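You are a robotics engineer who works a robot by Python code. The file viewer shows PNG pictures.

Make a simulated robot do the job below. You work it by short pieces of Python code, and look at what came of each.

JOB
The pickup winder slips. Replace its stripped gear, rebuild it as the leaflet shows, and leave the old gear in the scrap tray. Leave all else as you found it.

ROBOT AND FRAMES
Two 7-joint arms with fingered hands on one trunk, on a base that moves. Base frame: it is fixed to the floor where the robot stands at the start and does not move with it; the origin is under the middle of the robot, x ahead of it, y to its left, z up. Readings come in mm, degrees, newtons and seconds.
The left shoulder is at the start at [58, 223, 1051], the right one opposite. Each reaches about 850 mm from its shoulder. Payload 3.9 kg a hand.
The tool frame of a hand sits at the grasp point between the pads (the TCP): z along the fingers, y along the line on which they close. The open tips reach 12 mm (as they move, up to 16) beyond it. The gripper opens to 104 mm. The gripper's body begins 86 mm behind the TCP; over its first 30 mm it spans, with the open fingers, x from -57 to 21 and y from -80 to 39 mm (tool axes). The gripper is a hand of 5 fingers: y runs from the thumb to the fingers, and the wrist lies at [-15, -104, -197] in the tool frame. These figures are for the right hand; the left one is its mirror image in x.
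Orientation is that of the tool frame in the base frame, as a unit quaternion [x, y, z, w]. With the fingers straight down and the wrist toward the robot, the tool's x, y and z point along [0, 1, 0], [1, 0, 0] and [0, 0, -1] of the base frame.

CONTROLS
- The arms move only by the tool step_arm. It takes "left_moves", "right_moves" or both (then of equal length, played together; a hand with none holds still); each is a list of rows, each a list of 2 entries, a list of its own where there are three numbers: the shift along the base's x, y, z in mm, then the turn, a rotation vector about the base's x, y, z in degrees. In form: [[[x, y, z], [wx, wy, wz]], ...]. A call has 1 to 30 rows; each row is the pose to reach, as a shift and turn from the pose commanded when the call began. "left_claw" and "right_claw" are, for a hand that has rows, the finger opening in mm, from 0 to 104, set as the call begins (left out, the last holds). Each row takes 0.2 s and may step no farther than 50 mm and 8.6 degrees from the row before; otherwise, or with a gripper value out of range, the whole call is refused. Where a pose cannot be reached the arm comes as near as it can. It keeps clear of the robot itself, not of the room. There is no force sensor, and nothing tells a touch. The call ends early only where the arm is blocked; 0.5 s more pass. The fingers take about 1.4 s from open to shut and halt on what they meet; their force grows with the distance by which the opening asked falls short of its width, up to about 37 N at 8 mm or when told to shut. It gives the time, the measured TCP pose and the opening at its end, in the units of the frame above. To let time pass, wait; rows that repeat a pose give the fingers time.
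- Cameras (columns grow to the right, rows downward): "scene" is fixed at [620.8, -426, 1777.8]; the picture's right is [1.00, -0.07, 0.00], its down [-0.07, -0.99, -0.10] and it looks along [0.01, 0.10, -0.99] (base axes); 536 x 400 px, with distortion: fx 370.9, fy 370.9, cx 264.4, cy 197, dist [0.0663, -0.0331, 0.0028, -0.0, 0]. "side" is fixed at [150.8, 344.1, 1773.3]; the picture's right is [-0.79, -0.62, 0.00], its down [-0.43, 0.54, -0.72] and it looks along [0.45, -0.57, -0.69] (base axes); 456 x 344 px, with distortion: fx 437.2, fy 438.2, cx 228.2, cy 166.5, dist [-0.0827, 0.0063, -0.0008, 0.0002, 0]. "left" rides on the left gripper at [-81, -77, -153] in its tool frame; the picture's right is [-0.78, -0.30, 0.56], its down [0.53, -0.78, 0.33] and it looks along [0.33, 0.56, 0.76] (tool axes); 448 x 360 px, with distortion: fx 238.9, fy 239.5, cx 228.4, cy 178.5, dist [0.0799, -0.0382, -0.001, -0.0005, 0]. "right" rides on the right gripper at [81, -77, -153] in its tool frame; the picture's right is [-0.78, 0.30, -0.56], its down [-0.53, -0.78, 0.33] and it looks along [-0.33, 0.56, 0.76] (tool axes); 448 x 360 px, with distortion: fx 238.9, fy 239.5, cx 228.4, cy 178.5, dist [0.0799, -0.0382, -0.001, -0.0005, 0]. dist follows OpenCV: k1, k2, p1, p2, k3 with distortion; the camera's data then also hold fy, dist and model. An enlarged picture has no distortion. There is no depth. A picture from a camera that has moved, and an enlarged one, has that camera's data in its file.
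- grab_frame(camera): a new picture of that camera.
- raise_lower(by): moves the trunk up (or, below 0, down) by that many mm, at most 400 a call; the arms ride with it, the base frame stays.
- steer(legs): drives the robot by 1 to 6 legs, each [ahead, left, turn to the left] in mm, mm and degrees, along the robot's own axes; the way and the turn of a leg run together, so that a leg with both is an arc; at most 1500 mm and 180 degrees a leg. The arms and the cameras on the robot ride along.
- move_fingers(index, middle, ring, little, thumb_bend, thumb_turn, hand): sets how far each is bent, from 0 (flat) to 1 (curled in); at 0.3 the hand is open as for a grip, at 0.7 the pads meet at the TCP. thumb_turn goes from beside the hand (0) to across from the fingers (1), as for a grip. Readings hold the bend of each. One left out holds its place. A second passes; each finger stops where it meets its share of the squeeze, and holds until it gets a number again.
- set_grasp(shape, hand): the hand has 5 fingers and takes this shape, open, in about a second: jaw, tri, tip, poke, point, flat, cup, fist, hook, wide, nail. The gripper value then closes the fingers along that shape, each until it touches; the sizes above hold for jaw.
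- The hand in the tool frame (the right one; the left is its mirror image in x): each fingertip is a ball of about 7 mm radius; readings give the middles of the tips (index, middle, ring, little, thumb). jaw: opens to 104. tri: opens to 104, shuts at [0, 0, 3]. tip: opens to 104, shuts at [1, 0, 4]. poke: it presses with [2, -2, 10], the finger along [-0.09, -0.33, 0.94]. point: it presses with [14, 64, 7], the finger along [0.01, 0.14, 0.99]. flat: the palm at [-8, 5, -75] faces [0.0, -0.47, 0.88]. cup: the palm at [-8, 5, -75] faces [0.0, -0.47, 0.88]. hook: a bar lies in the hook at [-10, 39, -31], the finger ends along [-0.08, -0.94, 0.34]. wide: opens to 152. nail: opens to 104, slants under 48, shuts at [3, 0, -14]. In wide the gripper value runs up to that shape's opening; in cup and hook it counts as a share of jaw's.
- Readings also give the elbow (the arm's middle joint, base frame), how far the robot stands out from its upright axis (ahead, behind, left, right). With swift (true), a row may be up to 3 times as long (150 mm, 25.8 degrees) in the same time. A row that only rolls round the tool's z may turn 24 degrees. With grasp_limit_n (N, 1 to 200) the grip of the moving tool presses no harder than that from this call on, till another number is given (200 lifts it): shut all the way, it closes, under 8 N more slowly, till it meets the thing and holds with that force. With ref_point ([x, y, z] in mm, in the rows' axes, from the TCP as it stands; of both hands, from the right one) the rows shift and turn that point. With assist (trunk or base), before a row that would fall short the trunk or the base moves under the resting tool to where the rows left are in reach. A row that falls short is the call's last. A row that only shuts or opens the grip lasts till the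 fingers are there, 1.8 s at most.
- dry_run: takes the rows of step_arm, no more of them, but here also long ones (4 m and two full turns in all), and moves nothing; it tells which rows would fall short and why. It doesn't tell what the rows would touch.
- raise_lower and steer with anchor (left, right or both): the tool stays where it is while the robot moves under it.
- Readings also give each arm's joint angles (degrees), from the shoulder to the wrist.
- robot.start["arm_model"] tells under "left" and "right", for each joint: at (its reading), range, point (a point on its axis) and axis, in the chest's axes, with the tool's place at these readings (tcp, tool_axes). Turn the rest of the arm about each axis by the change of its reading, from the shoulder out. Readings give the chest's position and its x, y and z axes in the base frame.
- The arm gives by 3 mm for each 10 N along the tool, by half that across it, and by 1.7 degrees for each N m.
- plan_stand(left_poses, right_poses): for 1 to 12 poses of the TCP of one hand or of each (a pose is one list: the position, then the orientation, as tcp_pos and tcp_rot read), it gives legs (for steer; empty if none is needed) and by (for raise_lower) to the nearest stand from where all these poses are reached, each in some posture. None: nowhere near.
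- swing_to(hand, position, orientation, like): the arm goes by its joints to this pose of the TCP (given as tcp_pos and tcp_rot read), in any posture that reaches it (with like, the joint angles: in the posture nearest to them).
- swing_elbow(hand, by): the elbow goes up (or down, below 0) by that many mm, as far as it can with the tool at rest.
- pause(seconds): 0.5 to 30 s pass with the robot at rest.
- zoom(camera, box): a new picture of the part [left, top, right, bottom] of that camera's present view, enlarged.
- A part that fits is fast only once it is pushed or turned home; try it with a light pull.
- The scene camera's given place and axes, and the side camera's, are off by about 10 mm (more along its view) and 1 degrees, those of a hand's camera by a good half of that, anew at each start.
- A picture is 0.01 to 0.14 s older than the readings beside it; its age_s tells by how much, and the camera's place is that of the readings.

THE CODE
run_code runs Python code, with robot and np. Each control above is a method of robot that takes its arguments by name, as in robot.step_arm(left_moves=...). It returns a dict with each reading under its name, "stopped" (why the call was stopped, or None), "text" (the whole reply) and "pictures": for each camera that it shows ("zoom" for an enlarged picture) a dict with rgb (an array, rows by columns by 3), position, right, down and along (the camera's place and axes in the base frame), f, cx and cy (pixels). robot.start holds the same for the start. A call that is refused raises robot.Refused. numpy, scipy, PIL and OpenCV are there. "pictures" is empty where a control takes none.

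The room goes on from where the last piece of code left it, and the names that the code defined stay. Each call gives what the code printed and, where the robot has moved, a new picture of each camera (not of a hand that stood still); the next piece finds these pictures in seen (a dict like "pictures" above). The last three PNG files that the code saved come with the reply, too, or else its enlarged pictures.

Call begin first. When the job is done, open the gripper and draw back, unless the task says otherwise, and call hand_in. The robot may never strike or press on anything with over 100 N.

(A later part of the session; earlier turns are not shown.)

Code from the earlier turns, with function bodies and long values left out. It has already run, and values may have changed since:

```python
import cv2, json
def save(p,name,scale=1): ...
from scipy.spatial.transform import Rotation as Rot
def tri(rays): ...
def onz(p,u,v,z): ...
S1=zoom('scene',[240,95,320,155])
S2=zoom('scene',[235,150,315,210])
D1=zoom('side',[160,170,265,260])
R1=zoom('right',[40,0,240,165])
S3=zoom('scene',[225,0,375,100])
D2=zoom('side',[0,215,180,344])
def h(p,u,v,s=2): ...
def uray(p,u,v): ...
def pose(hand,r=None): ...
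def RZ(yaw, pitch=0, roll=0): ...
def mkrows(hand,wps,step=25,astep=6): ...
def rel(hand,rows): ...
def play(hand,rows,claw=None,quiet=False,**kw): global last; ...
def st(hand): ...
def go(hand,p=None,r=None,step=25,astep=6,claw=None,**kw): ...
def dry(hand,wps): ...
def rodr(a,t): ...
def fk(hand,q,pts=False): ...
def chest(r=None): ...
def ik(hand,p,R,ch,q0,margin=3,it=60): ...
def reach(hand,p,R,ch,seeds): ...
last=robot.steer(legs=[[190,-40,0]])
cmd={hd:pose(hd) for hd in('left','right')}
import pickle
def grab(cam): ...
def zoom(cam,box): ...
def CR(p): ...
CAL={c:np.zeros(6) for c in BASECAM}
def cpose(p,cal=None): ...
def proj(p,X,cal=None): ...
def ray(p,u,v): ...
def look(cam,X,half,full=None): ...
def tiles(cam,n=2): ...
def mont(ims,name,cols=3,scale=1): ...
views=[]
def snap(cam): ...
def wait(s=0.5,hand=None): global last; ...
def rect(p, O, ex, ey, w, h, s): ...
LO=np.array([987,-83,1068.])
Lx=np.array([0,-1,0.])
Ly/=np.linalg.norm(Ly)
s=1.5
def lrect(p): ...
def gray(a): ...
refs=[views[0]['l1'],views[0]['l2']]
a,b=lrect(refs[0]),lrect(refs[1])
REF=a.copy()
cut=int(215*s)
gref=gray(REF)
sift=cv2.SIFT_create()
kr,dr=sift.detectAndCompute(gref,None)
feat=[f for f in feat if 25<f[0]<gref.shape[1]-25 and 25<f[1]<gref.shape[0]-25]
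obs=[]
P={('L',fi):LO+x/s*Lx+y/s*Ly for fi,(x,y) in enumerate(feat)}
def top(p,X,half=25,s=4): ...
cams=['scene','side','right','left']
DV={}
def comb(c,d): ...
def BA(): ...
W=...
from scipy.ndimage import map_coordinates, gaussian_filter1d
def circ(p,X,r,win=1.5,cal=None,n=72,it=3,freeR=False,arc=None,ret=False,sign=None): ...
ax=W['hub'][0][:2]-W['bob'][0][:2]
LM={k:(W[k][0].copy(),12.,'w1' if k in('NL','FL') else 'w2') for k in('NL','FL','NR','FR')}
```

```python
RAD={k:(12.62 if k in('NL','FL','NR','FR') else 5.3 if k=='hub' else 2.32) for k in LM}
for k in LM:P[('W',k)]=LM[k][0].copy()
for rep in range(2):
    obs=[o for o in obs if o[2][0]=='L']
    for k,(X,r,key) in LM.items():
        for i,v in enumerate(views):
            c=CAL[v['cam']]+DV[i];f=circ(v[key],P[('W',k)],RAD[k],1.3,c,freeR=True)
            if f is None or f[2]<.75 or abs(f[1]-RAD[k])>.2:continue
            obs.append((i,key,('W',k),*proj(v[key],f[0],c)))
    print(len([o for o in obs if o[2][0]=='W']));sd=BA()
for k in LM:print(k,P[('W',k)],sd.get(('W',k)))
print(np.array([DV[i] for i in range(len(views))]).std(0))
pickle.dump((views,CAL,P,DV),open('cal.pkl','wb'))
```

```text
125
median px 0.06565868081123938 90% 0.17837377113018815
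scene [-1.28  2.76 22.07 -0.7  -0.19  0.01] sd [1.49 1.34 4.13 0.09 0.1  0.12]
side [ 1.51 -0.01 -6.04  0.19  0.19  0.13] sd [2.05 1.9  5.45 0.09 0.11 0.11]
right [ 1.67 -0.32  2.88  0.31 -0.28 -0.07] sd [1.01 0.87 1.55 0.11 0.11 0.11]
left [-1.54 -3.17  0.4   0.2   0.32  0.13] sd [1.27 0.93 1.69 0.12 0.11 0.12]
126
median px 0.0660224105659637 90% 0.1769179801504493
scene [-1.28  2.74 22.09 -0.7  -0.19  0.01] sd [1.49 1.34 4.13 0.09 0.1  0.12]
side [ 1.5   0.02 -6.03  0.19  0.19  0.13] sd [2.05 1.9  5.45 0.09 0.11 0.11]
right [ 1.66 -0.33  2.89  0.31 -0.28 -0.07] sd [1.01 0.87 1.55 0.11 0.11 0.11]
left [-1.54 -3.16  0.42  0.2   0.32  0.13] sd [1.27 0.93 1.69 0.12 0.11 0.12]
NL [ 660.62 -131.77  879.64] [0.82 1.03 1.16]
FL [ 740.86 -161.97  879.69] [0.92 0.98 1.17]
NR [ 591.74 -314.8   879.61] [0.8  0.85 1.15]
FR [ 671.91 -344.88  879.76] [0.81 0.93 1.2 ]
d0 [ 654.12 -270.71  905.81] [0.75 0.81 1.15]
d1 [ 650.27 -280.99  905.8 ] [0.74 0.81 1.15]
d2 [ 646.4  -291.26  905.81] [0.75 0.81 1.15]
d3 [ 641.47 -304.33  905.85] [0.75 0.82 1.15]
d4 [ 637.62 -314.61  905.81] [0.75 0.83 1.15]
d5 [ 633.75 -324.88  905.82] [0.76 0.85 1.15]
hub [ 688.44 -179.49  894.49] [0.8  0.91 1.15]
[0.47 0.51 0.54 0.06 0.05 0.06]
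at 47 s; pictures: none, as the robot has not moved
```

```python
def swing(hand,p,r,like):
    global last
    last=robot.swing_to(hand=hand,position=list(map(float,p)),orientation=r.as_quat().tolist(),like=list(map(float,like)))
    cmd[hand]=(np.array(p,float),r);print(last['stopped']);st(hand)
def shape(hand,s):
    global last
    last=robot.set_grasp(shape=s,hand=hand)
def claw(hand,g,n=1,quiet=True,**kw):
    return play(hand,[cmd[hand]]*n,claw=g,quiet=quiet,**kw)
def tips(hand):return np.array(last[hand+'_fingertips'])
swing('right',[620,-480,1080],RZ(0),[40,70,-35,120,65,-70,35])
TT={}
for s_ in('tri','tip','jaw','nail'):
    shape('right',s_)
    for g in(70,50,36,26,14):
        claw('right',g,3);TT[s_,g]=tips('right');print(s_,g,last['right_finger_gap'],tips('right').tolist(),last['right_bend'])
shape('right','tri');claw('right',30,3)
```

```text
None
right t 50.9 pos [ 620.  -480.3 1080.1] err [ 0.  -0.3  0.1] rerr [ 0.24  0.08 -0.16] gap 103.6 J [ 42  82 -18 109  78 -79  22]
tri 70 72.0 [[9.2, 41.1, 3.9], [-9.6, 42.1, 3.4], [-24.3, -7.0, -56.0], [-36.0, -8.2, -62.0], [-0.1, -42.9, 2.8]] [0.43, 0.43, 0.95, 0.96, 0.42, 0.99]
tri 50 50.1 [[9.4, 32.1, 4.1], [-8.3, 31.7, 4.0], [-24.3, -7.0, -56.0], [-36.2, -7.6, -62.3], [0.3, -32.9, 2.3]] [0.51, 0.51, 0.95, 0.96, 0.5, 1.0]
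tri 36 35.4 [[9.1, 25.0, 3.9], [-8.4, 25.4, 3.4], [-24.3, -7.0, -56.0], [-36.2, -7.6, -62.3], [0.4, -25.9, 2.1]] [0.56, 0.56, 0.95, 0.96, 0.57, 1.0]
tri 26 26.5 [[10.0, 19.9, 4.3], [-9.0, 19.6, 3.8], [-25.3, -7.1, -55.3], [-36.8, -7.5, -60.8], [-0.1, -20.9, 3.0]] [0.6, 0.6, 0.95, 0.96, 0.6, 1.0]
tri 14 11.6 [[9.0, 14.1, 4.4], [-8.2, 14.4, 4.2], [-25.3, -7.1, -55.3], [-35.6, -8.1, -62.2], [-0.7, -14.8, 3.9]] [0.64, 0.65, 0.95, 0.96, 0.66, 1.0]
tip 70 66.8 [[-0.7, 42.6, 3.4], [-9.4, -4.2, -46.4], [-25.3, -7.1, -55.3], [-37.4, -8.6, -61.6], [0.3, -42.9, 2.9]] [0.43, 0.93, 0.95, 0.96, 0.44, 1.0]
tip 50 49.4 [[0.3, 31.7, 3.7], [-9.4, -4.2, -46.4], [-25.3, -7.1, -55.3], [-35.8, -8.1, -61.4], [-0.2, -32.8, 3.7]] [0.51, 0.93, 0.95, 0.96, 0.5, 1.0]
tip 36 35.2 [[-0.7, 25.1, 4.2], [-9.4, -4.2, -46.4], [-25.3, -7.1, -55.3], [-37.2, -7.5, -62.5], [0.2, -25.2, 2.6]] [0.56, 0.93, 0.95, 0.96, 0.57, 1.0]
tip 26 24.9 [[0.9, 19.2, 3.9], [-9.4, -4.2, -46.4], [-25.3, -7.1, -55.3], [-37.2, -7.5, -62.5], [1.2, -21.6, 3.5]] [0.6, 0.93, 0.95, 0.96, 0.61, 1.0]
tip 14 13.6 [[0.5, 13.4, 4.5], [-9.4, -4.2, -46.4], [-25.3, -7.1, -55.3], [-37.2, -7.5, -62.5], [-0.5, -15.3, 3.0]] [0.64, 0.93, 0.95, 0.96, 0.65, 1.0]
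jaw 70 70.7 [[6.4, 43.1, 4.1], [-11.2, 42.5, 4.8], [-26.9, 43.0, -0.4], [-43.4, 43.7, -13.6], [-0.3, -42.8, 3.5]] [0.43, 0.43, 0.43, 0.44, 0.42, 0.99]
jaw 50 49.2 [[5.8, 32.1, 4.0], [-10.4, 32.7, 3.3], [-27.1, 32.7, 0.4], [-42.7, 33.2, -12.3], [0.2, -32.8, 3.5]] [0.51, 0.51, 0.51, 0.51, 0.52, 1.0]
jaw 36 35.7 [[6.9, 26.0, 4.0], [-11.5, 25.1, 4.4], [-27.4, 25.1, -0.5], [-43.1, 27.6, -11.8], [-0.6, -26.5, 3.3]] [0.56, 0.56, 0.56, 0.56, 0.56, 1.0]
jaw 26 23.8 [[6.3, 20.4, 3.6], [-10.4, 20.1, 4.3], [-27.6, 20.9, -0.1], [-41.8, 21.7, -11.6], [0.3, -20.2, 3.3]] [0.6, 0.6, 0.6, 0.6, 0.62, 1.0]
jaw 14 14.6 [[5.9, 15.0, 3.9], [-11.9, 13.8, 4.2], [-27.7, 15.7, 0.1], [-42.5, 16.3, -12.4], [-0.3, -14.8, 2.7]] [0.65, 0.64, 0.64, 0.64, 0.65, 1.0]
nail 70 70.6 [[-0.6, 42.2, 3.0], [-8.7, -3.8, -47.7], [-25.8, -6.8, -55.2], [-35.8, -8.3, -62.0], [-1.3, -44.0, 2.1]] [0.44, 0.93, 0.95, 0.96, 0.45, 1.0]
nail 50 51.0 [[-0.3, 32.6, -11.6], [-8.7, -3.8, -47.7], [-25.5, -7.4, -56.2], [-36.6, -8.5, -63.3], [1.0, -33.0, -13.0]] [0.58, 0.93, 0.96, 0.97, 0.38, 1.0]
nail 36 36.2 [[1.8, 24.5, -13.4], [-8.7, -3.8, -47.7], [-25.0, -6.8, -54.9], [-36.5, -8.1, -62.3], [1.9, -25.9, -15.4]] [0.67, 0.93, 0.95, 0.96, 0.46, 1.0]
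nail 26 25.3 [[2.2, 20.2, -13.4], [-8.7, -3.8, -47.7], [-25.0, -6.8, -54.9], [-36.5, -7.7, -62.1], [1.9, -21.4, -15.8]] [0.71, 0.93, 0.95, 0.96, 0.5, 1.0]
nail 14 13.4 [[3.3, 13.5, -14.6], [-8.7, -3.8, -47.7], [-25.0, -6.8, -54.9], [-36.2, -8.1, -61.7], [2.1, -14.6, -15.1]] [0.73, 0.93, 0.95, 0.96, 0.5, 1.0]
at 86 s; pictures: scene, right, side
```

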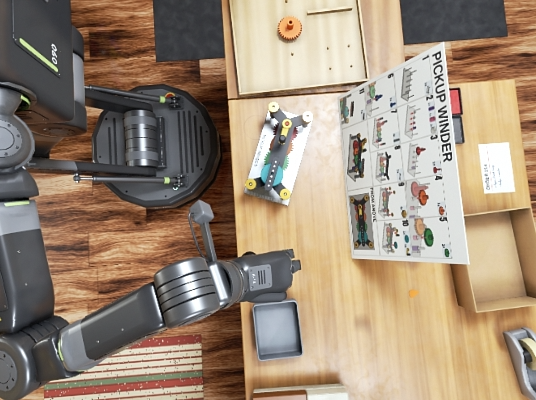

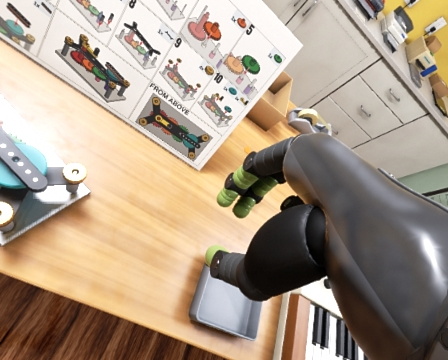

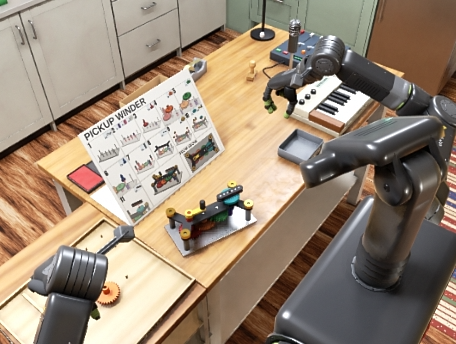

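```python
def tool(p):
    # tool pose from a hand picture's nominal camera pose
    hd=p['cam'];o,R=cpose(p,np.zeros(6));Rt=R@CM[hd][1].T
    return o-Rt@CM[hd][0],Rot.from_matrix(Rt)
CM={}
for hd in('right','left'):
    Rs=[v['pose'][1].inv()*Rot.from_matrix(CR(v['full'])) for v in views if v['cam']==hd]
    Rm=Rot.concatenate(Rs).mean()
    ts=np.array([v['pose'][1].inv().apply(np.array(v['full']['position'])-v['pose'][0]) for v in views if v['cam']==hd])
    print(ts.mean(0),ts.std(0),[round(np.degrees((r*Rm.inv()).magnitude()),2) for r in Rs]);CM[hd]=(ts.mean(0),Rm.as_matrix());print(np.round(Rm.as_matrix().T,4).tolist())
def mark(p,pts,img=None,col=(255,0,0),r=3,cal=None):
    img=p['rgb'].copy() if img is None else img
    for q in np.atleast_2d(proj(p,pts,cal)):cv2.circle(img,(int(q[0]*16),int(q[1]*16)),int(r*16),col,1,cv2.LINE_AA,4)
    return img
def ring(p,X,r,img=None,col=(255,0,0),cal=None,R=None):
    img=p['rgb'].copy() if img is None else img
    th=np.linspace(0,2*np.pi,60);e=np.stack([np.cos(th),np.sin(th),0*th],1)
    if R is not None:e=R.apply(e)
    cv2.polylines(img,[(proj(p,np.array(X)+r*e,cal)*16).astype(np.int32)],True,col,1,cv2.LINE_AA,4);return img
tp,tr=pose('right');T=tp+tr.apply(tips('right'))
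a=look('right',tp,50);b=look('side',tp+[0,0,40],70)
def ball(p,T,img=None,r=7):
    img=p['rgb'].copy() if img is None else img
    o,R=cpose(p)
    for t in T:img=ring(p,t,r,img,R=Rot.align_vectors([t-o],[[0,0,1]])[0])
    return img
mont([ball(a,T[[0,1,4]]),ball(b,T[[0,1,4]])],'a.png',2,1.6)
def mcirc(X,r,vs,keys=('w1','w2'),win=1.5,thr=.5,arc=None):
    X=np.array(X,float)
    for it in range(3):
        rs=[];rr=[]
        for i in vs:
            for key in keys:
                v=views[i];c=CAL[v['cam']]+DV[i];f=circ(v[key],X,r,win,c,freeR=True,arc=arc)
                if f and f[2]>thr:
                    o=cpose(v[key],c)[0];d=f[0]-o;rs.append((o,d/np.linalg.norm(d)));rr.append(f[1])
        if len(rs)<2:return None
        X,e=tri(rs);r=np.median(rr)
    return X,round(r,2),np.round(e,1)
allv=range(15)
print('platter',mcirc([643.9,-297.8,893],25.5,allv,('w2',),2.5,.4))
print('hubtop',mcirc([688.4,-179.5,895],10.3,allv,('w1',)))
print('knob',mcirc([673.8,-217.7,915],5.8,allv,('w1',)))
print('pin g',mcirc([655,-266,868],4.5,allv,('w2',)))
WC=np.mean([P[('W',k)] for k in('NL','FL','NR','FR')],0);WC[2]=0
d=P[('W','NL')]+P[('W','FL')]-P[('W','NR')]-P[('W','FR')];WA=np.degrees(np.arctan2(d[1],d[0]));print(WC,WA)
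EU=np.array([np.cos(np.radians(WA)),np.sin(np.radians(WA)),0]);EV=np.array([EU[1],-EU[0],0]);EZ=np.array([0,0,1.])
def w2b(u,v,z):return WC+u*EU+v*EV+z*EZ
def b2w(X):X=np.asarray(X)-WC;return np.array([X@EU,X@EV,X@EZ]).T
for k in LM:print(k,b2w(P[('W',k)]))
mont([views[9]['w1'],views[9]['w2']],'b.png',2,2)
```

```text
[  81.12  -77.39 -153.95] [0.47 0.91 0.82] [np.float64(0.15), np.float64(0.21), np.float64(0.05), np.float64(0.15), np.float64(0.19), np.float64(0.14), np.float64(0.13), np.float64(0.09)]
[[-0.7758, 0.2961, -0.5571], [-0.5349, -0.777, 0.3319], [-0.3346, 0.5555, 0.7612]]
[ -81.21  -77.28 -151.29] [0.53 0.47 0.4 ] [np.float64(0.15), np.float64(0.13), np.float64(0.19), np.float64(0.08), np.float64(0.14)]
[[-0.7758, -0.2964, 0.557], [0.5353, -0.7765, 0.3325], [0.3339, 0.5561, 0.7611]]
platter (array([ 643.86, -297.88,  891.31]), np.float64(26.83), array([0.2, 0.1, 0.1, 0.1, 0. , 0.2, 0.1, 0. , 0.1, 0.3, 0.1, 0.2, 0.1]))
hubtop (array([ 688.45, -179.48,  894.83]), np.float64(11.0), array([0.1, 0.1, 0.1, 0. , 0.1, 0.1, 0.1, 0. , 0.1, 0.1, 0.1, 0.1, 0.1, 0.1]))
knob (array([ 674.03, -217.62,  915.43]), np.float64(5.88), array([0.8, 0.5, 0.4, 0.8, 0.6, 0.2, 0.2, 0.5, 0.4, 1.4, 1.6, 0.7, 0.4]))
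pin g None
[ 666.28 -238.35    0.  ] 69.36158067232343
NL [ 97.75 -42.87 879.64]
FL [ 97.77  42.87 879.69]
NR [-97.81 -42.81 879.61]
FR [-97.7   42.81 879.76]
d0 [-34.56   0.03 905.81]
d1 [-45.54   0.04 905.8 ]
d2 [-56.52   0.04 905.81]
d3 [-70.48   0.03 905.85]
d4 [-81.46   0.05 905.81]
d5 [-92.44   0.06 905.82]
hub [ 62.89  -0.01 894.49]
at 86 s; pictures: a.png, b.png
```

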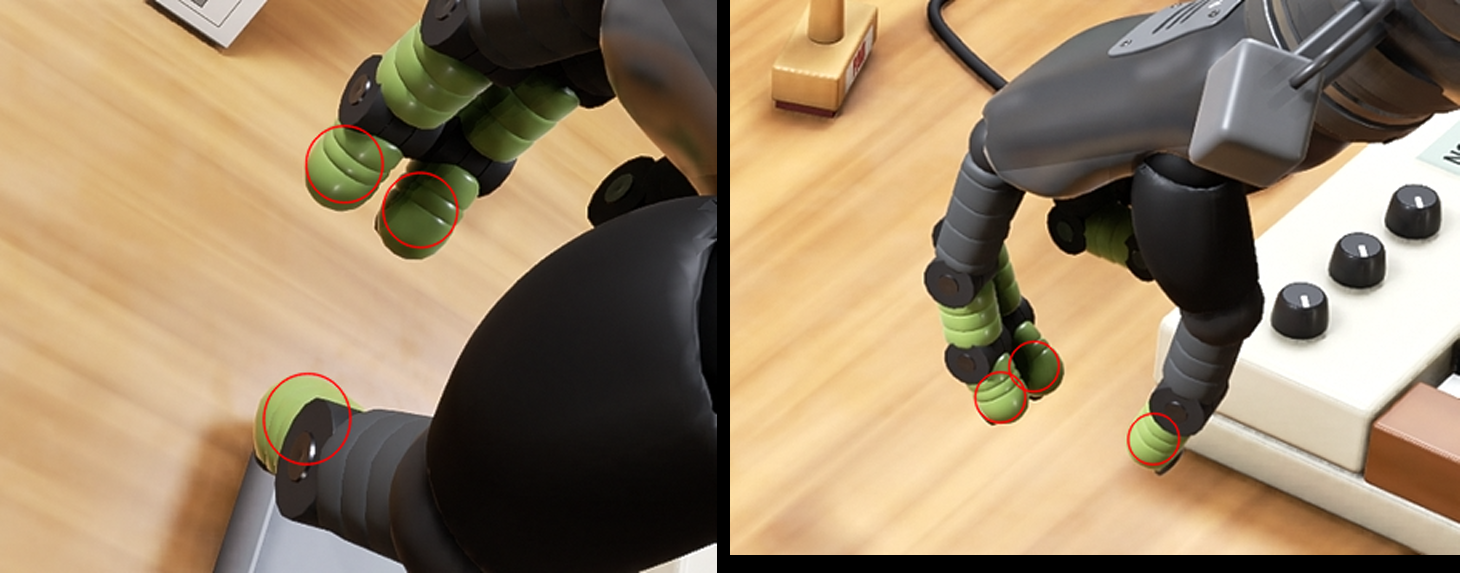

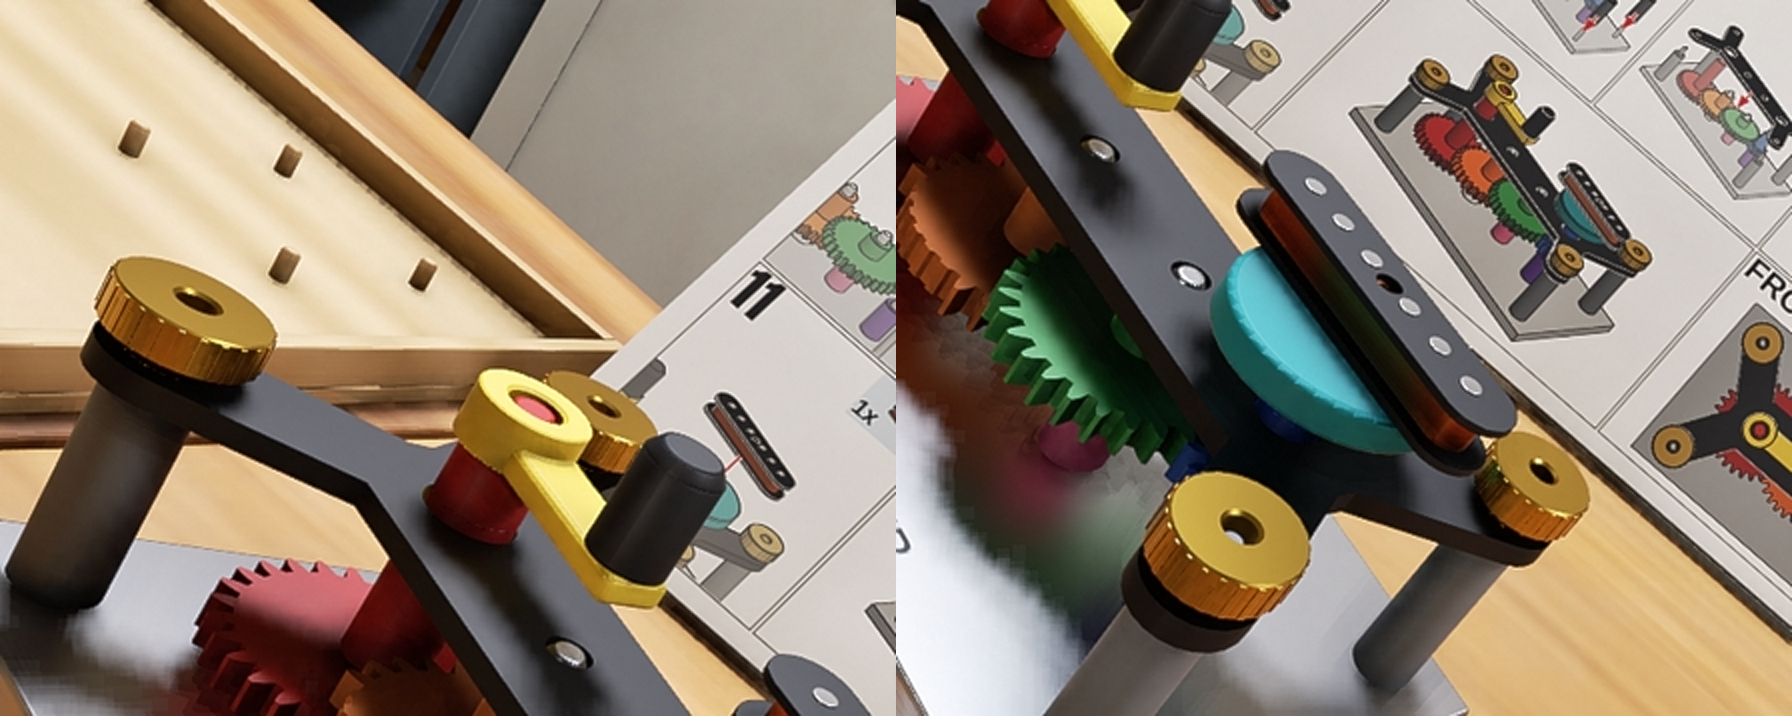

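```python
CM['right']=(np.array([81.1,-77.3,-152.7]),CM['right'][1]);CM['left']=(np.array([-81.1,-77.3,-152.7]),CM['left'][1])
def camat(hand,p,r):
    R=r.as_matrix()@CM[hand][1];f=views[2 if hand=='right' else 10]['full']
    return {'cam':hand,'position':np.array(p)+r.apply(CM[hand][0]),'right':R[:,0],'down':R[:,1],'along':R[:,2],**{k:f[k] for k in('f','fy','cx','cy','dist')}}
def armpts(hand,q):
    x,Rt,Pp,A=fk(hand,q,True);cp,cR=chest();return (cR@Pp.T).T+cp
for p,r in [([620,-20,930],RZ(-50,50)),([600,-40,930],RZ(-60,55)),([640,-20,920],RZ(-70,55)),([590,-60,920],RZ(-45,55)),([560,-80,920],RZ(-40,55))]:
    c=camat('left',p,r);q,e=ik('left',p,r,chest(),last['left_joint angles']);ap=armpts('left',q)
    print(p,c['position'],proj(c,[w2b(98,-43,870),w2b(-98,-43,870),w2b(98,43,870),w2b(0,0,820)]).round().tolist(),q.round(),round(e,1),'elbow',ap[3],'wrist',ap[5])
```

```text
[620, -20, 930] [450.75  55.54 968.94] [[307.0, 211.0], [422.0, 117.0], [279.0, 206.0], [364.0, 195.0]] [ 26.  45. -53. 119.   2. -10.  44.] 0.0 elbow [315.73 403.59 966.91] wrist [491.18 156.72 976.83]
[600, -40, 930] [445.05  66.17 954.26] [[277.0, 239.0], [373.0, 158.0], [251.0, 237.0], [330.0, 226.0]] [ 31.  46. -60. 114.  11.   4.  36.] 0.3 elbow [328.64 406.9  977.59] wrist [502.21 159.3  957.92]
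[640, -20, 920] [505.85 111.47 944.26] [[291.0, 221.0], [365.0, 150.0], [254.0, 229.0], [330.0, 216.0]] [ 66.  47. -99.  98.  40.  29.  24.] 0.0 elbow [ 415.75  412.18 1079.74] wrist [578.28 193.18 947.66]
[590, -60, 920] [412.85   2.45 944.26] [[277.0, 232.0], [409.0, 138.0], [262.0, 223.0], [348.0, 216.0]] [ 13.  34. -49. 121. -26. -15.  56.] 0.0 elbow [272.63 354.49 911.95] wrist [443.97 107.12 947.61]
[560, -80, 920] [378.09 -33.22 944.26] [[260.0, 238.0], [394.0, 148.0], [253.0, 226.0], [335.0, 222.0]] [ 11.  31. -56. 125. -43. -26.  65.] 0.1 elbow [260.62 338.64 900.  ] wrist [399.95  73.79 947.61]
at 86 s; pictures: none, as the robot has not moved
```

```python
shape('left','fist')
pL,rL=[560,-20,900],RZ(-50,50)
print(dry('left',[([560,60,980],RZ(-45,35)),(pL,rL)]))
go('left',[560,60,980],RZ(-45,35));go('left',pL,rL);wait(.5)
f=grab('left');a=look('left',w2b(80,0,860),50,f);b=look('left',w2b(0,0,850),50,f);c=look('left',w2b(-75,-20,870),50,f)
LV=[a,b,c]
def ruler(p,X,z0,z1,img=None,col=(255,0,0),sc=2,step=5):
    img=cv2.resize(p['rgb'],None,fx=sc,fy=sc,interpolation=cv2.INTER_CUBIC) if img is None else img
    for z in range(z0,z1+1,step):
        u,v=(proj(p,[X[0],X[1],z])+.5)*sc-.5
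        cv2.circle(img,(int(u*16),int(v*16)),24,col,-1,cv2.LINE_AA,4)
        if z%10==0:cv2.putText(img,str(z),(int(u)+5,int(v)+4),0,.4,col,1,cv2.LINE_AA)
    return img
def elev(p,X,w=120,z0=800,z1=930,s=6,grid=True):
    # view on the vertical plane through X that faces the camera
    o=cpose(p)[0];X=np.array(X,float);n=X-o;n[2]=0;n/=np.linalg.norm(n);ex=np.array([n[1],-n[0],0])
    im=rect(p,np.array([X[0],X[1],z1])-ex*w/2,ex,[0,0,-1],w,z1-z0,s).copy()
    if grid:
        for z in range(int(np.ceil(z0/5)*5),int(z1),5):
            y=int((z1-z)*s);cv2.line(im,(0,y),(12 if z%10 else 20,y),(255,0,0),1);cv2.line(im,(int(w/2*s)-3,y),(int(w/2*s)+3,y),(255,0,0),1)
            if z%10==0:cv2.putText(im,str(z),(22,y+4),0,.4,(255,0,0),1,cv2.LINE_AA)
    return im
mont([elev(a,P['W','NL'],70),elev(a,P['W','hub'],70),elev(c,w2b(-63.5,0,0),90)],'a.png',3)
mont([a,b,c],'b.png',2,1.7)
```

```text
every row is in reach
left fingertips at the last pose, as now bent (base frame): [[522.0, 14.0, 934.0], [536.0, 23.0, 930.0], [543.0, 38.0, 933.0], [552.0, 46.0, 933.0], [541.0, -30.0, 931.0]]
left t 90.5 pos [557.2  62.2 980.8] err [-2.8  2.2  0.8] rerr [-0.11  0.2  -0.06] gap 95.9 J [ 28  67 -47 142  24 -30  41]
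left t 92.0 pos [559.9 -18.6 900.7] err [-0.1  1.4  0.7] rerr [ 0.12 -0.07  0.21] gap 95.9 J [  8  44 -45 125  -2  -9  36]
at 92 s; pictures: scene, left, side, a.png, b.png
```

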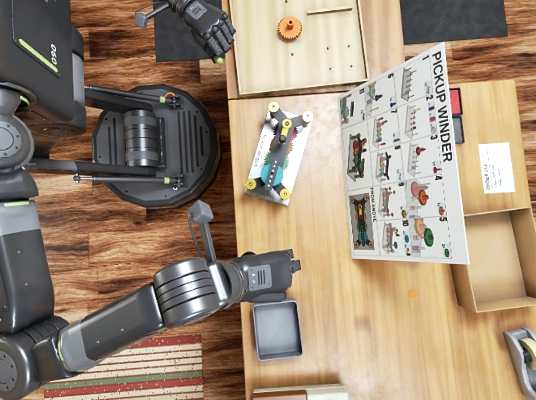

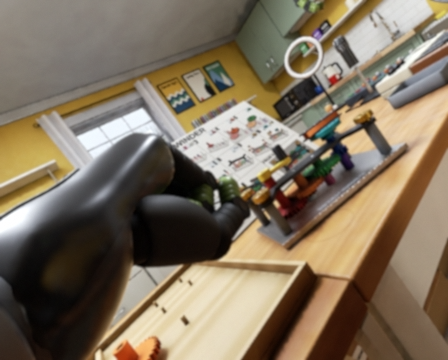

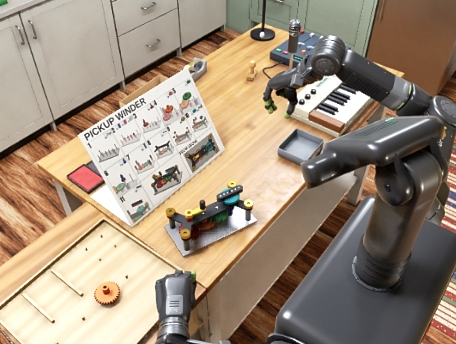

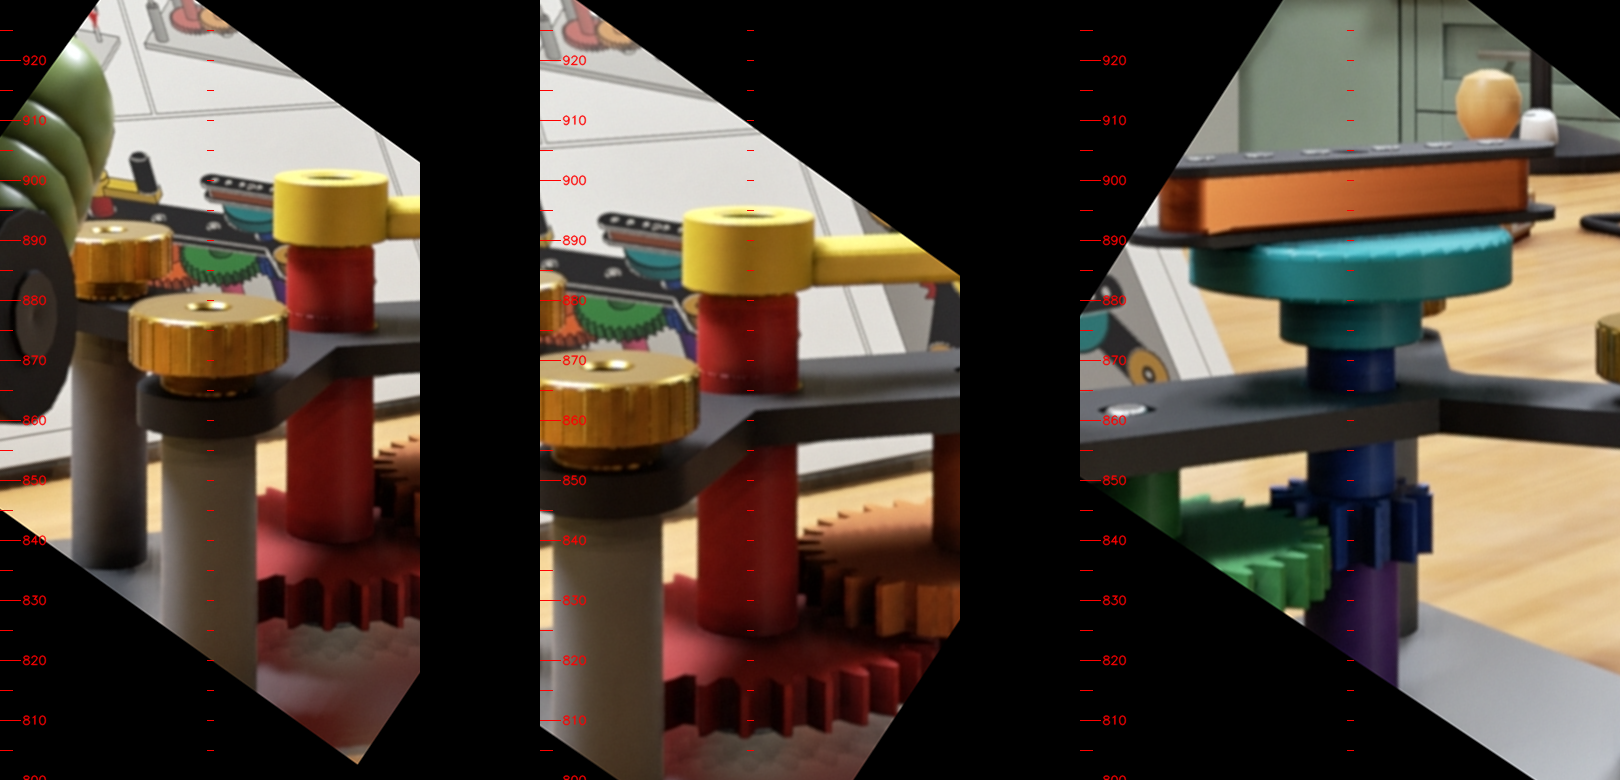

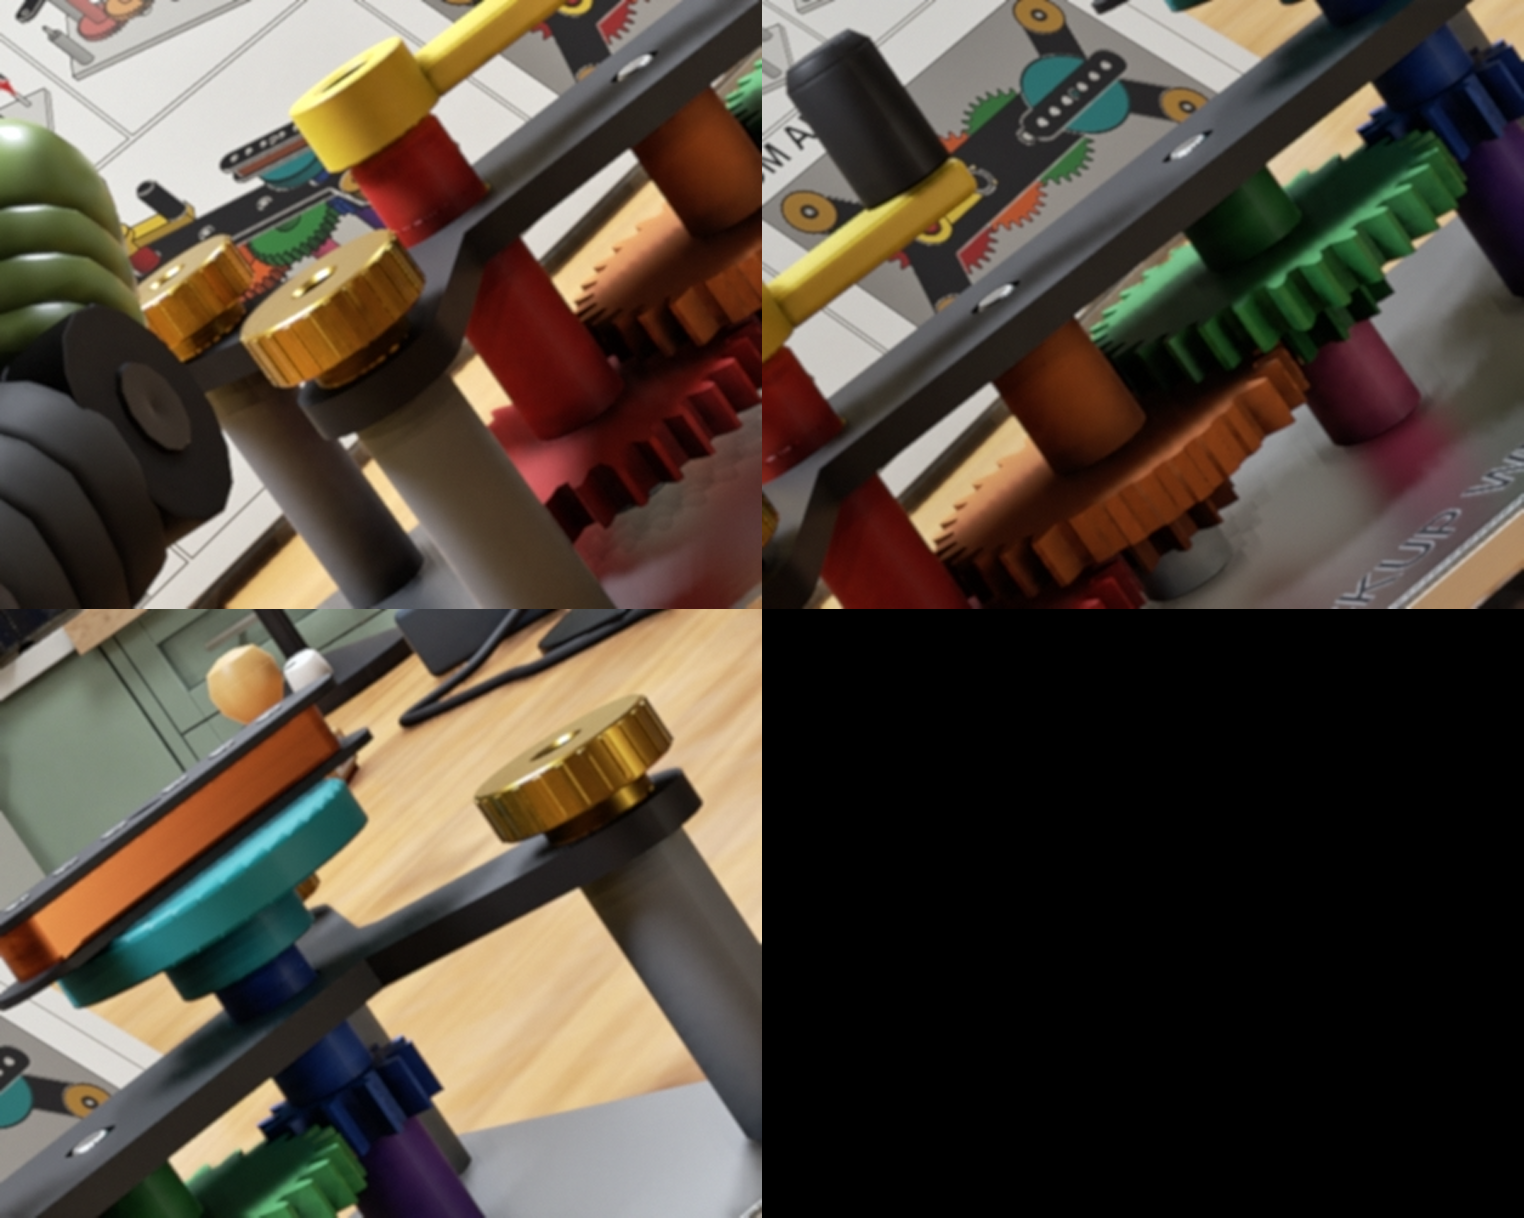

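```python
WY=WA-90
def meas(hand):
    f=grab(hand);p,r=tool(f);return p,r,f
def sync(hand,rot=True):
    p,r,f=meas(hand);cmd[hand]=(p,r if rot else cmd[hand][1]);return f
def goto(hand,p,r=None,tol=.8,n=3,step=25,astep=6,**kw):
    p=np.array(p,float);r=cmd[hand][1] if r is None else r
    go(hand,p,r,step=step,astep=astep,quiet=True,**kw)
    for i in range(n+1):
        if last['stopped']:break
        pm,rm,f=meas(hand);e=pm-p;er=np.degrees((rm*r.inv()).as_rotvec())
        if i==n or (np.linalg.norm(e)<tol and np.linalg.norm(er)<.4):break
        cmd[hand]=(pm,rm if np.linalg.norm(er)>.3 else r);go(hand,p,r,quiet=True)
    if not last['stopped']:print(hand,'at',pm,'e',e,'er',er,'it',i,'read-pic',pose(hand)[0]-pm,'J',np.round(last[hand+'_joint angles']).astype(int))
BOB=w2b(-63.5,0,905.8)
print(dry('right',[([BOB[0],BOB[1]-60,1000],RZ(WY)),([BOB[0],BOB[1],950],RZ(WY)),([BOB[0],BOB[1],904],RZ(WY))]))
claw('right',40)
go('right',[BOB[0],BOB[1]-60,1000],RZ(WY));goto('right',[BOB[0],BOB[1],935],RZ(WY))
def lview(X,half=50,w=100,z0=None,z1=None,s=6,cam='left',f=None):
    p=look(cam,X,half,f);return elev(p,X,w,z0 or int(X[2]-45),z1 or int(X[2]+45),s)
def topv(p,X,half=50,s=5):
    X=np.asarray(X,float);return rect(p,X-half*EV+half*EU,EV,-EU,2*half,2*half,s)
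tp,tr,f=meas('right');T=tp+tr.apply(tips('right'))[[0,1,4]]
a=look('right',BOB+[0,0,10],55,f);b=look('left',BOB+[0,0,15],60);b['rgb']=ball(b,T)
mont([cv2.resize(ball(a,T),None,fx=1.5,fy=1.5),elev(b,BOB,110,870,960)],'a.png',2)
```

```text
every row is in reach
right fingertips at the last pose, as now bent (base frame): [[668.0, -297.0, 900.0], [661.0, -314.0, 900.0], [629.0, -319.0, 960.0], [624.0, -329.0, 966.0], [622.0, -290.0, 901.0]]
right t 96.0 pos [ 644.9 -359.2 1001.2] err [ 1.   -1.42  1.2 ] rerr [-0.09 -0.07 -0.14] gap 40.3 J [  49   58  -34  122   44 -100   60]
right at [ 644.44 -295.12  934.42] e [ 0.54  2.66 -0.58] er [-0.19 -0.09 -0.09] it 3 read-pic [ 0.46 -0.48 -0.22] J [  44   48  -42  122   31 -100   67]
at 99 s; pictures: scene, right, side, a.png
```

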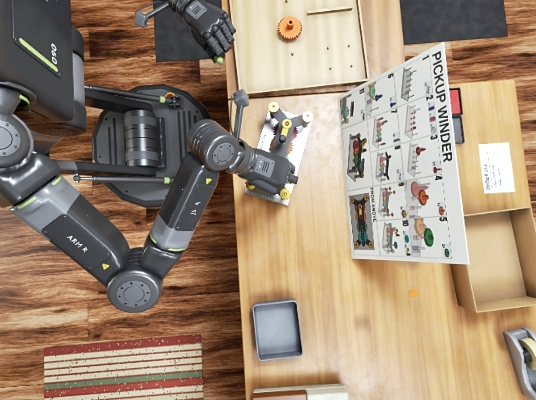

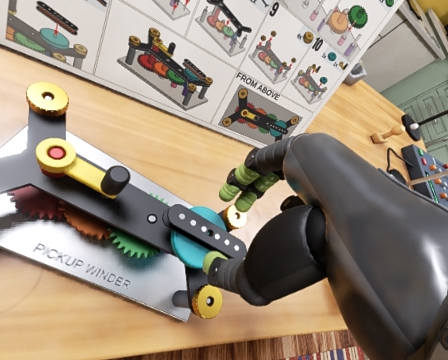

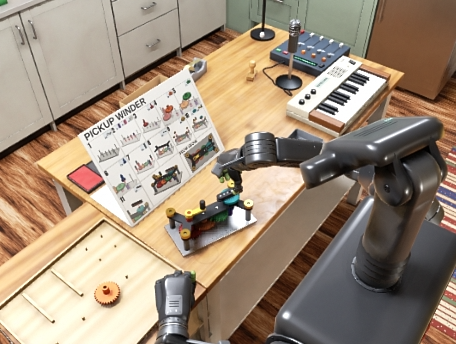

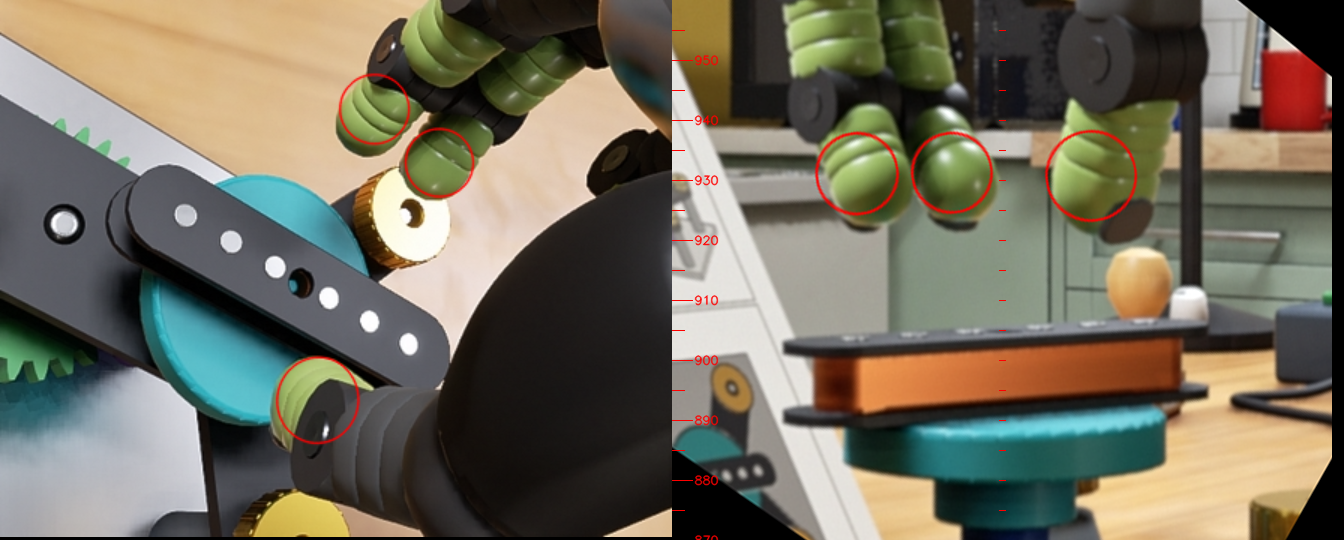

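```python
DOTS=[P['W','d%d'%i] for i in range(6)]
def dotshift():
    f=grab('right');a=look('right',BOB,55,f);tp,tr=tool(f)
    fs=[circ(a,d,2.32,2.0,freeR=True) for d in DOTS[:3]]
    sh=np.mean([x[0]-d for x,d in zip(fs,DOTS)],0)
    return tp,tp-sh,np.degrees((tr*RZ(WY).inv()).as_rotvec())
tgt=np.array([BOB[0],BOB[1],935])
def rep(s):
    a,b,c=dotshift();print(s,'t',last['time_s'],'cmd',cmd['right'][0]-tgt,'pic',a-tgt,'vis',b-tgt,'rot',c,'chest',last['chest position'],'J',last['right_joint angles'])
rep('0');wait(1);rep('wait');wait(1);rep('wait')
for d in([0,0,0],[0,-1,0],[0,-1,0],[0,-1,0],[0,1,0],[0,1,0],[1,0,0],[1,0,0],[-1,0,0],[-1,0,0]):
    go('right',cmd['right'][0]+d,quiet=True);rep(str(d));wait(1);rep('  wait')
```

```text
0 t 98.8 cmd [0. 0. 0.] pic [ 0.54  2.66 -0.58] vis [ 1.11  0.76 -0.58] rot [-0.19 -0.09 -0.09] chest [165.3, -38.6, 1185.8] J [44.0, 48.5, -42.2, 122.2, 31.3, -99.8, 66.8]
wait t 99.8 cmd [0. 0. 0.] pic [ 0.58  2.67 -0.48] vis [ 1.15  0.71 -0.48] rot [-0.18 -0.12 -0.11] chest [165.3, -38.6, 1185.8] J [44.0, 48.5, -42.2, 122.2, 31.3, -99.8, 66.8]
wait t 100.8 cmd [0. 0. 0.] pic [ 0.58  2.56 -0.47] vis [ 1.13  0.7  -0.47] rot [-0.19 -0.12 -0.11] chest [165.3, -38.6, 1185.8] J [44.0, 48.5, -42.2, 122.2, 31.3, -99.8, 66.8]
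[0, 0, 0] t 101.1 cmd [0. 0. 0.] pic [ 0.58  2.56 -0.47] vis [ 1.13  0.7  -0.47] rot [-0.19 -0.12 -0.11] chest [165.3, -38.6, 1185.8] J [44.0, 48.5, -42.2, 122.2, 31.3, -99.8, 66.8]
  wait t 102.1 cmd [0. 0. 0.] pic [ 0.58  2.56 -0.47] vis [ 1.13  0.71 -0.47] rot [-0.19 -0.12 -0.11] chest [165.3, -38.6, 1185.8] J [44.0, 48.5, -42.2, 122.2, 31.3, -99.8, 66.8]
[0, -1, 0] t 102.8 cmd [ 0. -1.  0.] pic [ 1.13  0.87 -1.27] vis [ 1.25  0.3  -1.27] rot [-0.08 -0.11 -0.06] chest [165.3, -38.6, 1185.8] J [43.9, 48.6, -42.2, 122.2, 31.2, -99.6, 66.8]
  wait t 103.8 cmd [ 0. -1.  0.] pic [ 1.11  0.66 -0.86] vis [ 1.28  0.07 -0.86] rot [-0.09 -0.11 -0.07] chest [165.3, -38.6, 1185.8] J [44.0, 48.6, -42.2, 122.2, 31.3, -99.7, 66.8]
[0, -1, 0] t 104.2 cmd [ 0. -2.  0.] pic [ 1.23 -0.93 -1.57] vis [ 1.3  -1.11 -1.57] rot [-0.2  -0.09 -0.04] chest [165.3, -38.6, 1185.8] J [43.8, 48.8, -42.1, 122.2, 31.3, -99.4, 66.7]
  wait t 105.2 cmd [ 0. -2.  0.] pic [ 1.21 -1.03 -1.57] vis [ 1.23 -1.2  -1.57] rot [-0.2  -0.09 -0.04] chest [165.3, -38.6, 1185.8] J [43.8, 48.8, -42.1, 122.2, 31.3, -99.4, 66.7]
[0, -1, 0] t 105.5 cmd [ 0. -3.  0.] pic [ 1.22 -1.03 -1.57] vis [ 1.25 -1.22 -1.57] rot [-0.2  -0.09 -0.04] chest [165.3, -38.6, 1185.8] J [43.8, 48.8, -42.1, 122.2, 31.3, -99.4, 66.7]
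  wait t 106.5 cmd [ 0. -3.  0.] pic [ 1.22 -0.92 -1.57] vis [ 1.26 -1.18 -1.57] rot [-0.2  -0.09 -0.04] chest [165.3, -38.6, 1185.8] J [43.8, 48.8, -42.1, 122.2, 31.3, -99.4, 66.7]
[0, 1, 0] t 106.8 cmd [ 0. -2.  0.] pic [ 1.22 -0.92 -1.57] vis [ 1.25 -1.17 -1.57] rot [-0.2  -0.09 -0.04] chest [165.3, -38.6, 1185.8] J [43.8, 48.8, -42.1, 122.2, 31.3, -99.4, 66.7]
  wait t 107.8 cmd [ 0. -2.  0.] pic [ 1.22 -0.92 -1.57] vis [ 1.25 -1.18 -1.57] rot [-0.2  -0.09 -0.04] chest [165.3, -38.6, 1185.8] J [43.8, 48.8, -42.1, 122.2, 31.3, -99.4, 66.7]
[0, 1, 0] t 108.3 cmd [ 0. -1.  0.] pic [ 1.59  1.81 -1.59] vis [ 1.41  0.4  -1.59] rot [-0.21 -0.18  0.03] chest [165.3, -38.6, 1185.8] J [43.9, 48.5, -42.2, 122.2, 31.2, -99.6, 66.8]
  wait t 109.3 cmd [ 0. -1.  0.] pic [ 1.69  1.83 -1.5 ] vis [ 1.5   0.42 -1.5 ] rot [-0.2  -0.19  0.02] chest [165.3, -38.6, 1185.8] J [43.9, 48.5, -42.2, 122.1, 31.2, -99.6, 66.8]
[1, 0, 0] t 109.6 cmd [ 1. -1.  0.] pic [ 1.68  1.82 -1.5 ] vis [ 1.48  0.42 -1.5 ] rot [-0.2  -0.18  0.02] chest [165.3, -38.6, 1185.8] J [43.9, 48.5, -42.2, 122.1, 31.2, -99.6, 66.8]
  wait t 110.6 cmd [ 1. -1.  0.] pic [ 1.68  1.72 -1.6 ] vis [ 1.5   0.36 -1.6 ] rot [-0.2  -0.18  0.02] chest [165.3, -38.6, 1185.8] J [43.9, 48.5, -42.2, 122.1, 31.2, -99.6, 66.8]
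[1, 0, 0] t 111.2 cmd [ 2. -1.  0.] pic [ 3.79  1.2  -0.84] vis [ 2.47  1.3  -0.84] rot [-0.22 -0.2  -0.06] chest [165.4, -38.5, 1185.8] J [44.1, 48.3, -42.3, 121.9, 31.2, -99.7, 66.7]
  wait t 112.2 cmd [ 2. -1.  0.] pic [ 3.84  0.69 -0.32] vis [ 2.46  0.82 -0.32] rot [-0.22 -0.23 -0.08] chest [165.3, -38.6, 1185.8] J [44.1, 48.4, -42.2, 121.9, 31.2, -99.7, 66.6]
[-1, 0, 0] t 112.7 cmd [ 1. -1.  0.] pic [ 0.97  0.67 -2.22] vis [ 1.87  0.   -2.22] rot [-0.11 -0.11 -0.1 ] chest [165.3, -38.6, 1185.8] J [43.9, 48.5, -42.2, 122.1, 31.2, -99.6, 66.7]
  wait t 113.7 cmd [ 1. -1.  0.] pic [ 0.99  0.7  -2.23] vis [ 1.86 -0.06 -2.23] rot [-0.1  -0.11 -0.09] chest [165.3, -38.6, 1185.8] J [43.9, 48.5, -42.2, 122.1, 31.2, -99.6, 66.7]
[-1, 0, 0] t 114.3 cmd [ 0. -1.  0.] pic [ 0.91  1.59 -0.69] vis [ 0.45  0.27 -0.69] rot [-0.14 -0.08  0.03] chest [165.3, -38.6, 1185.8] J [43.8, 48.7, -42.1, 122.4, 31.3, -99.7, 66.8]
  wait t 115.3 cmd [ 0. -1.  0.] pic [ 0.11  0.76 -0.84] vis [ 0.52  0.72 -0.84] rot [-0.18 -0.18 -0.01] chest [165.3, -38.6, 1185.8] J [43.9, 48.5, -42.1, 122.4, 31.2, -99.9, 66.8]
at 115 s; pictures: scene, side, 256_zoom.png, 259_zoom.png, 262_zoom.png
```

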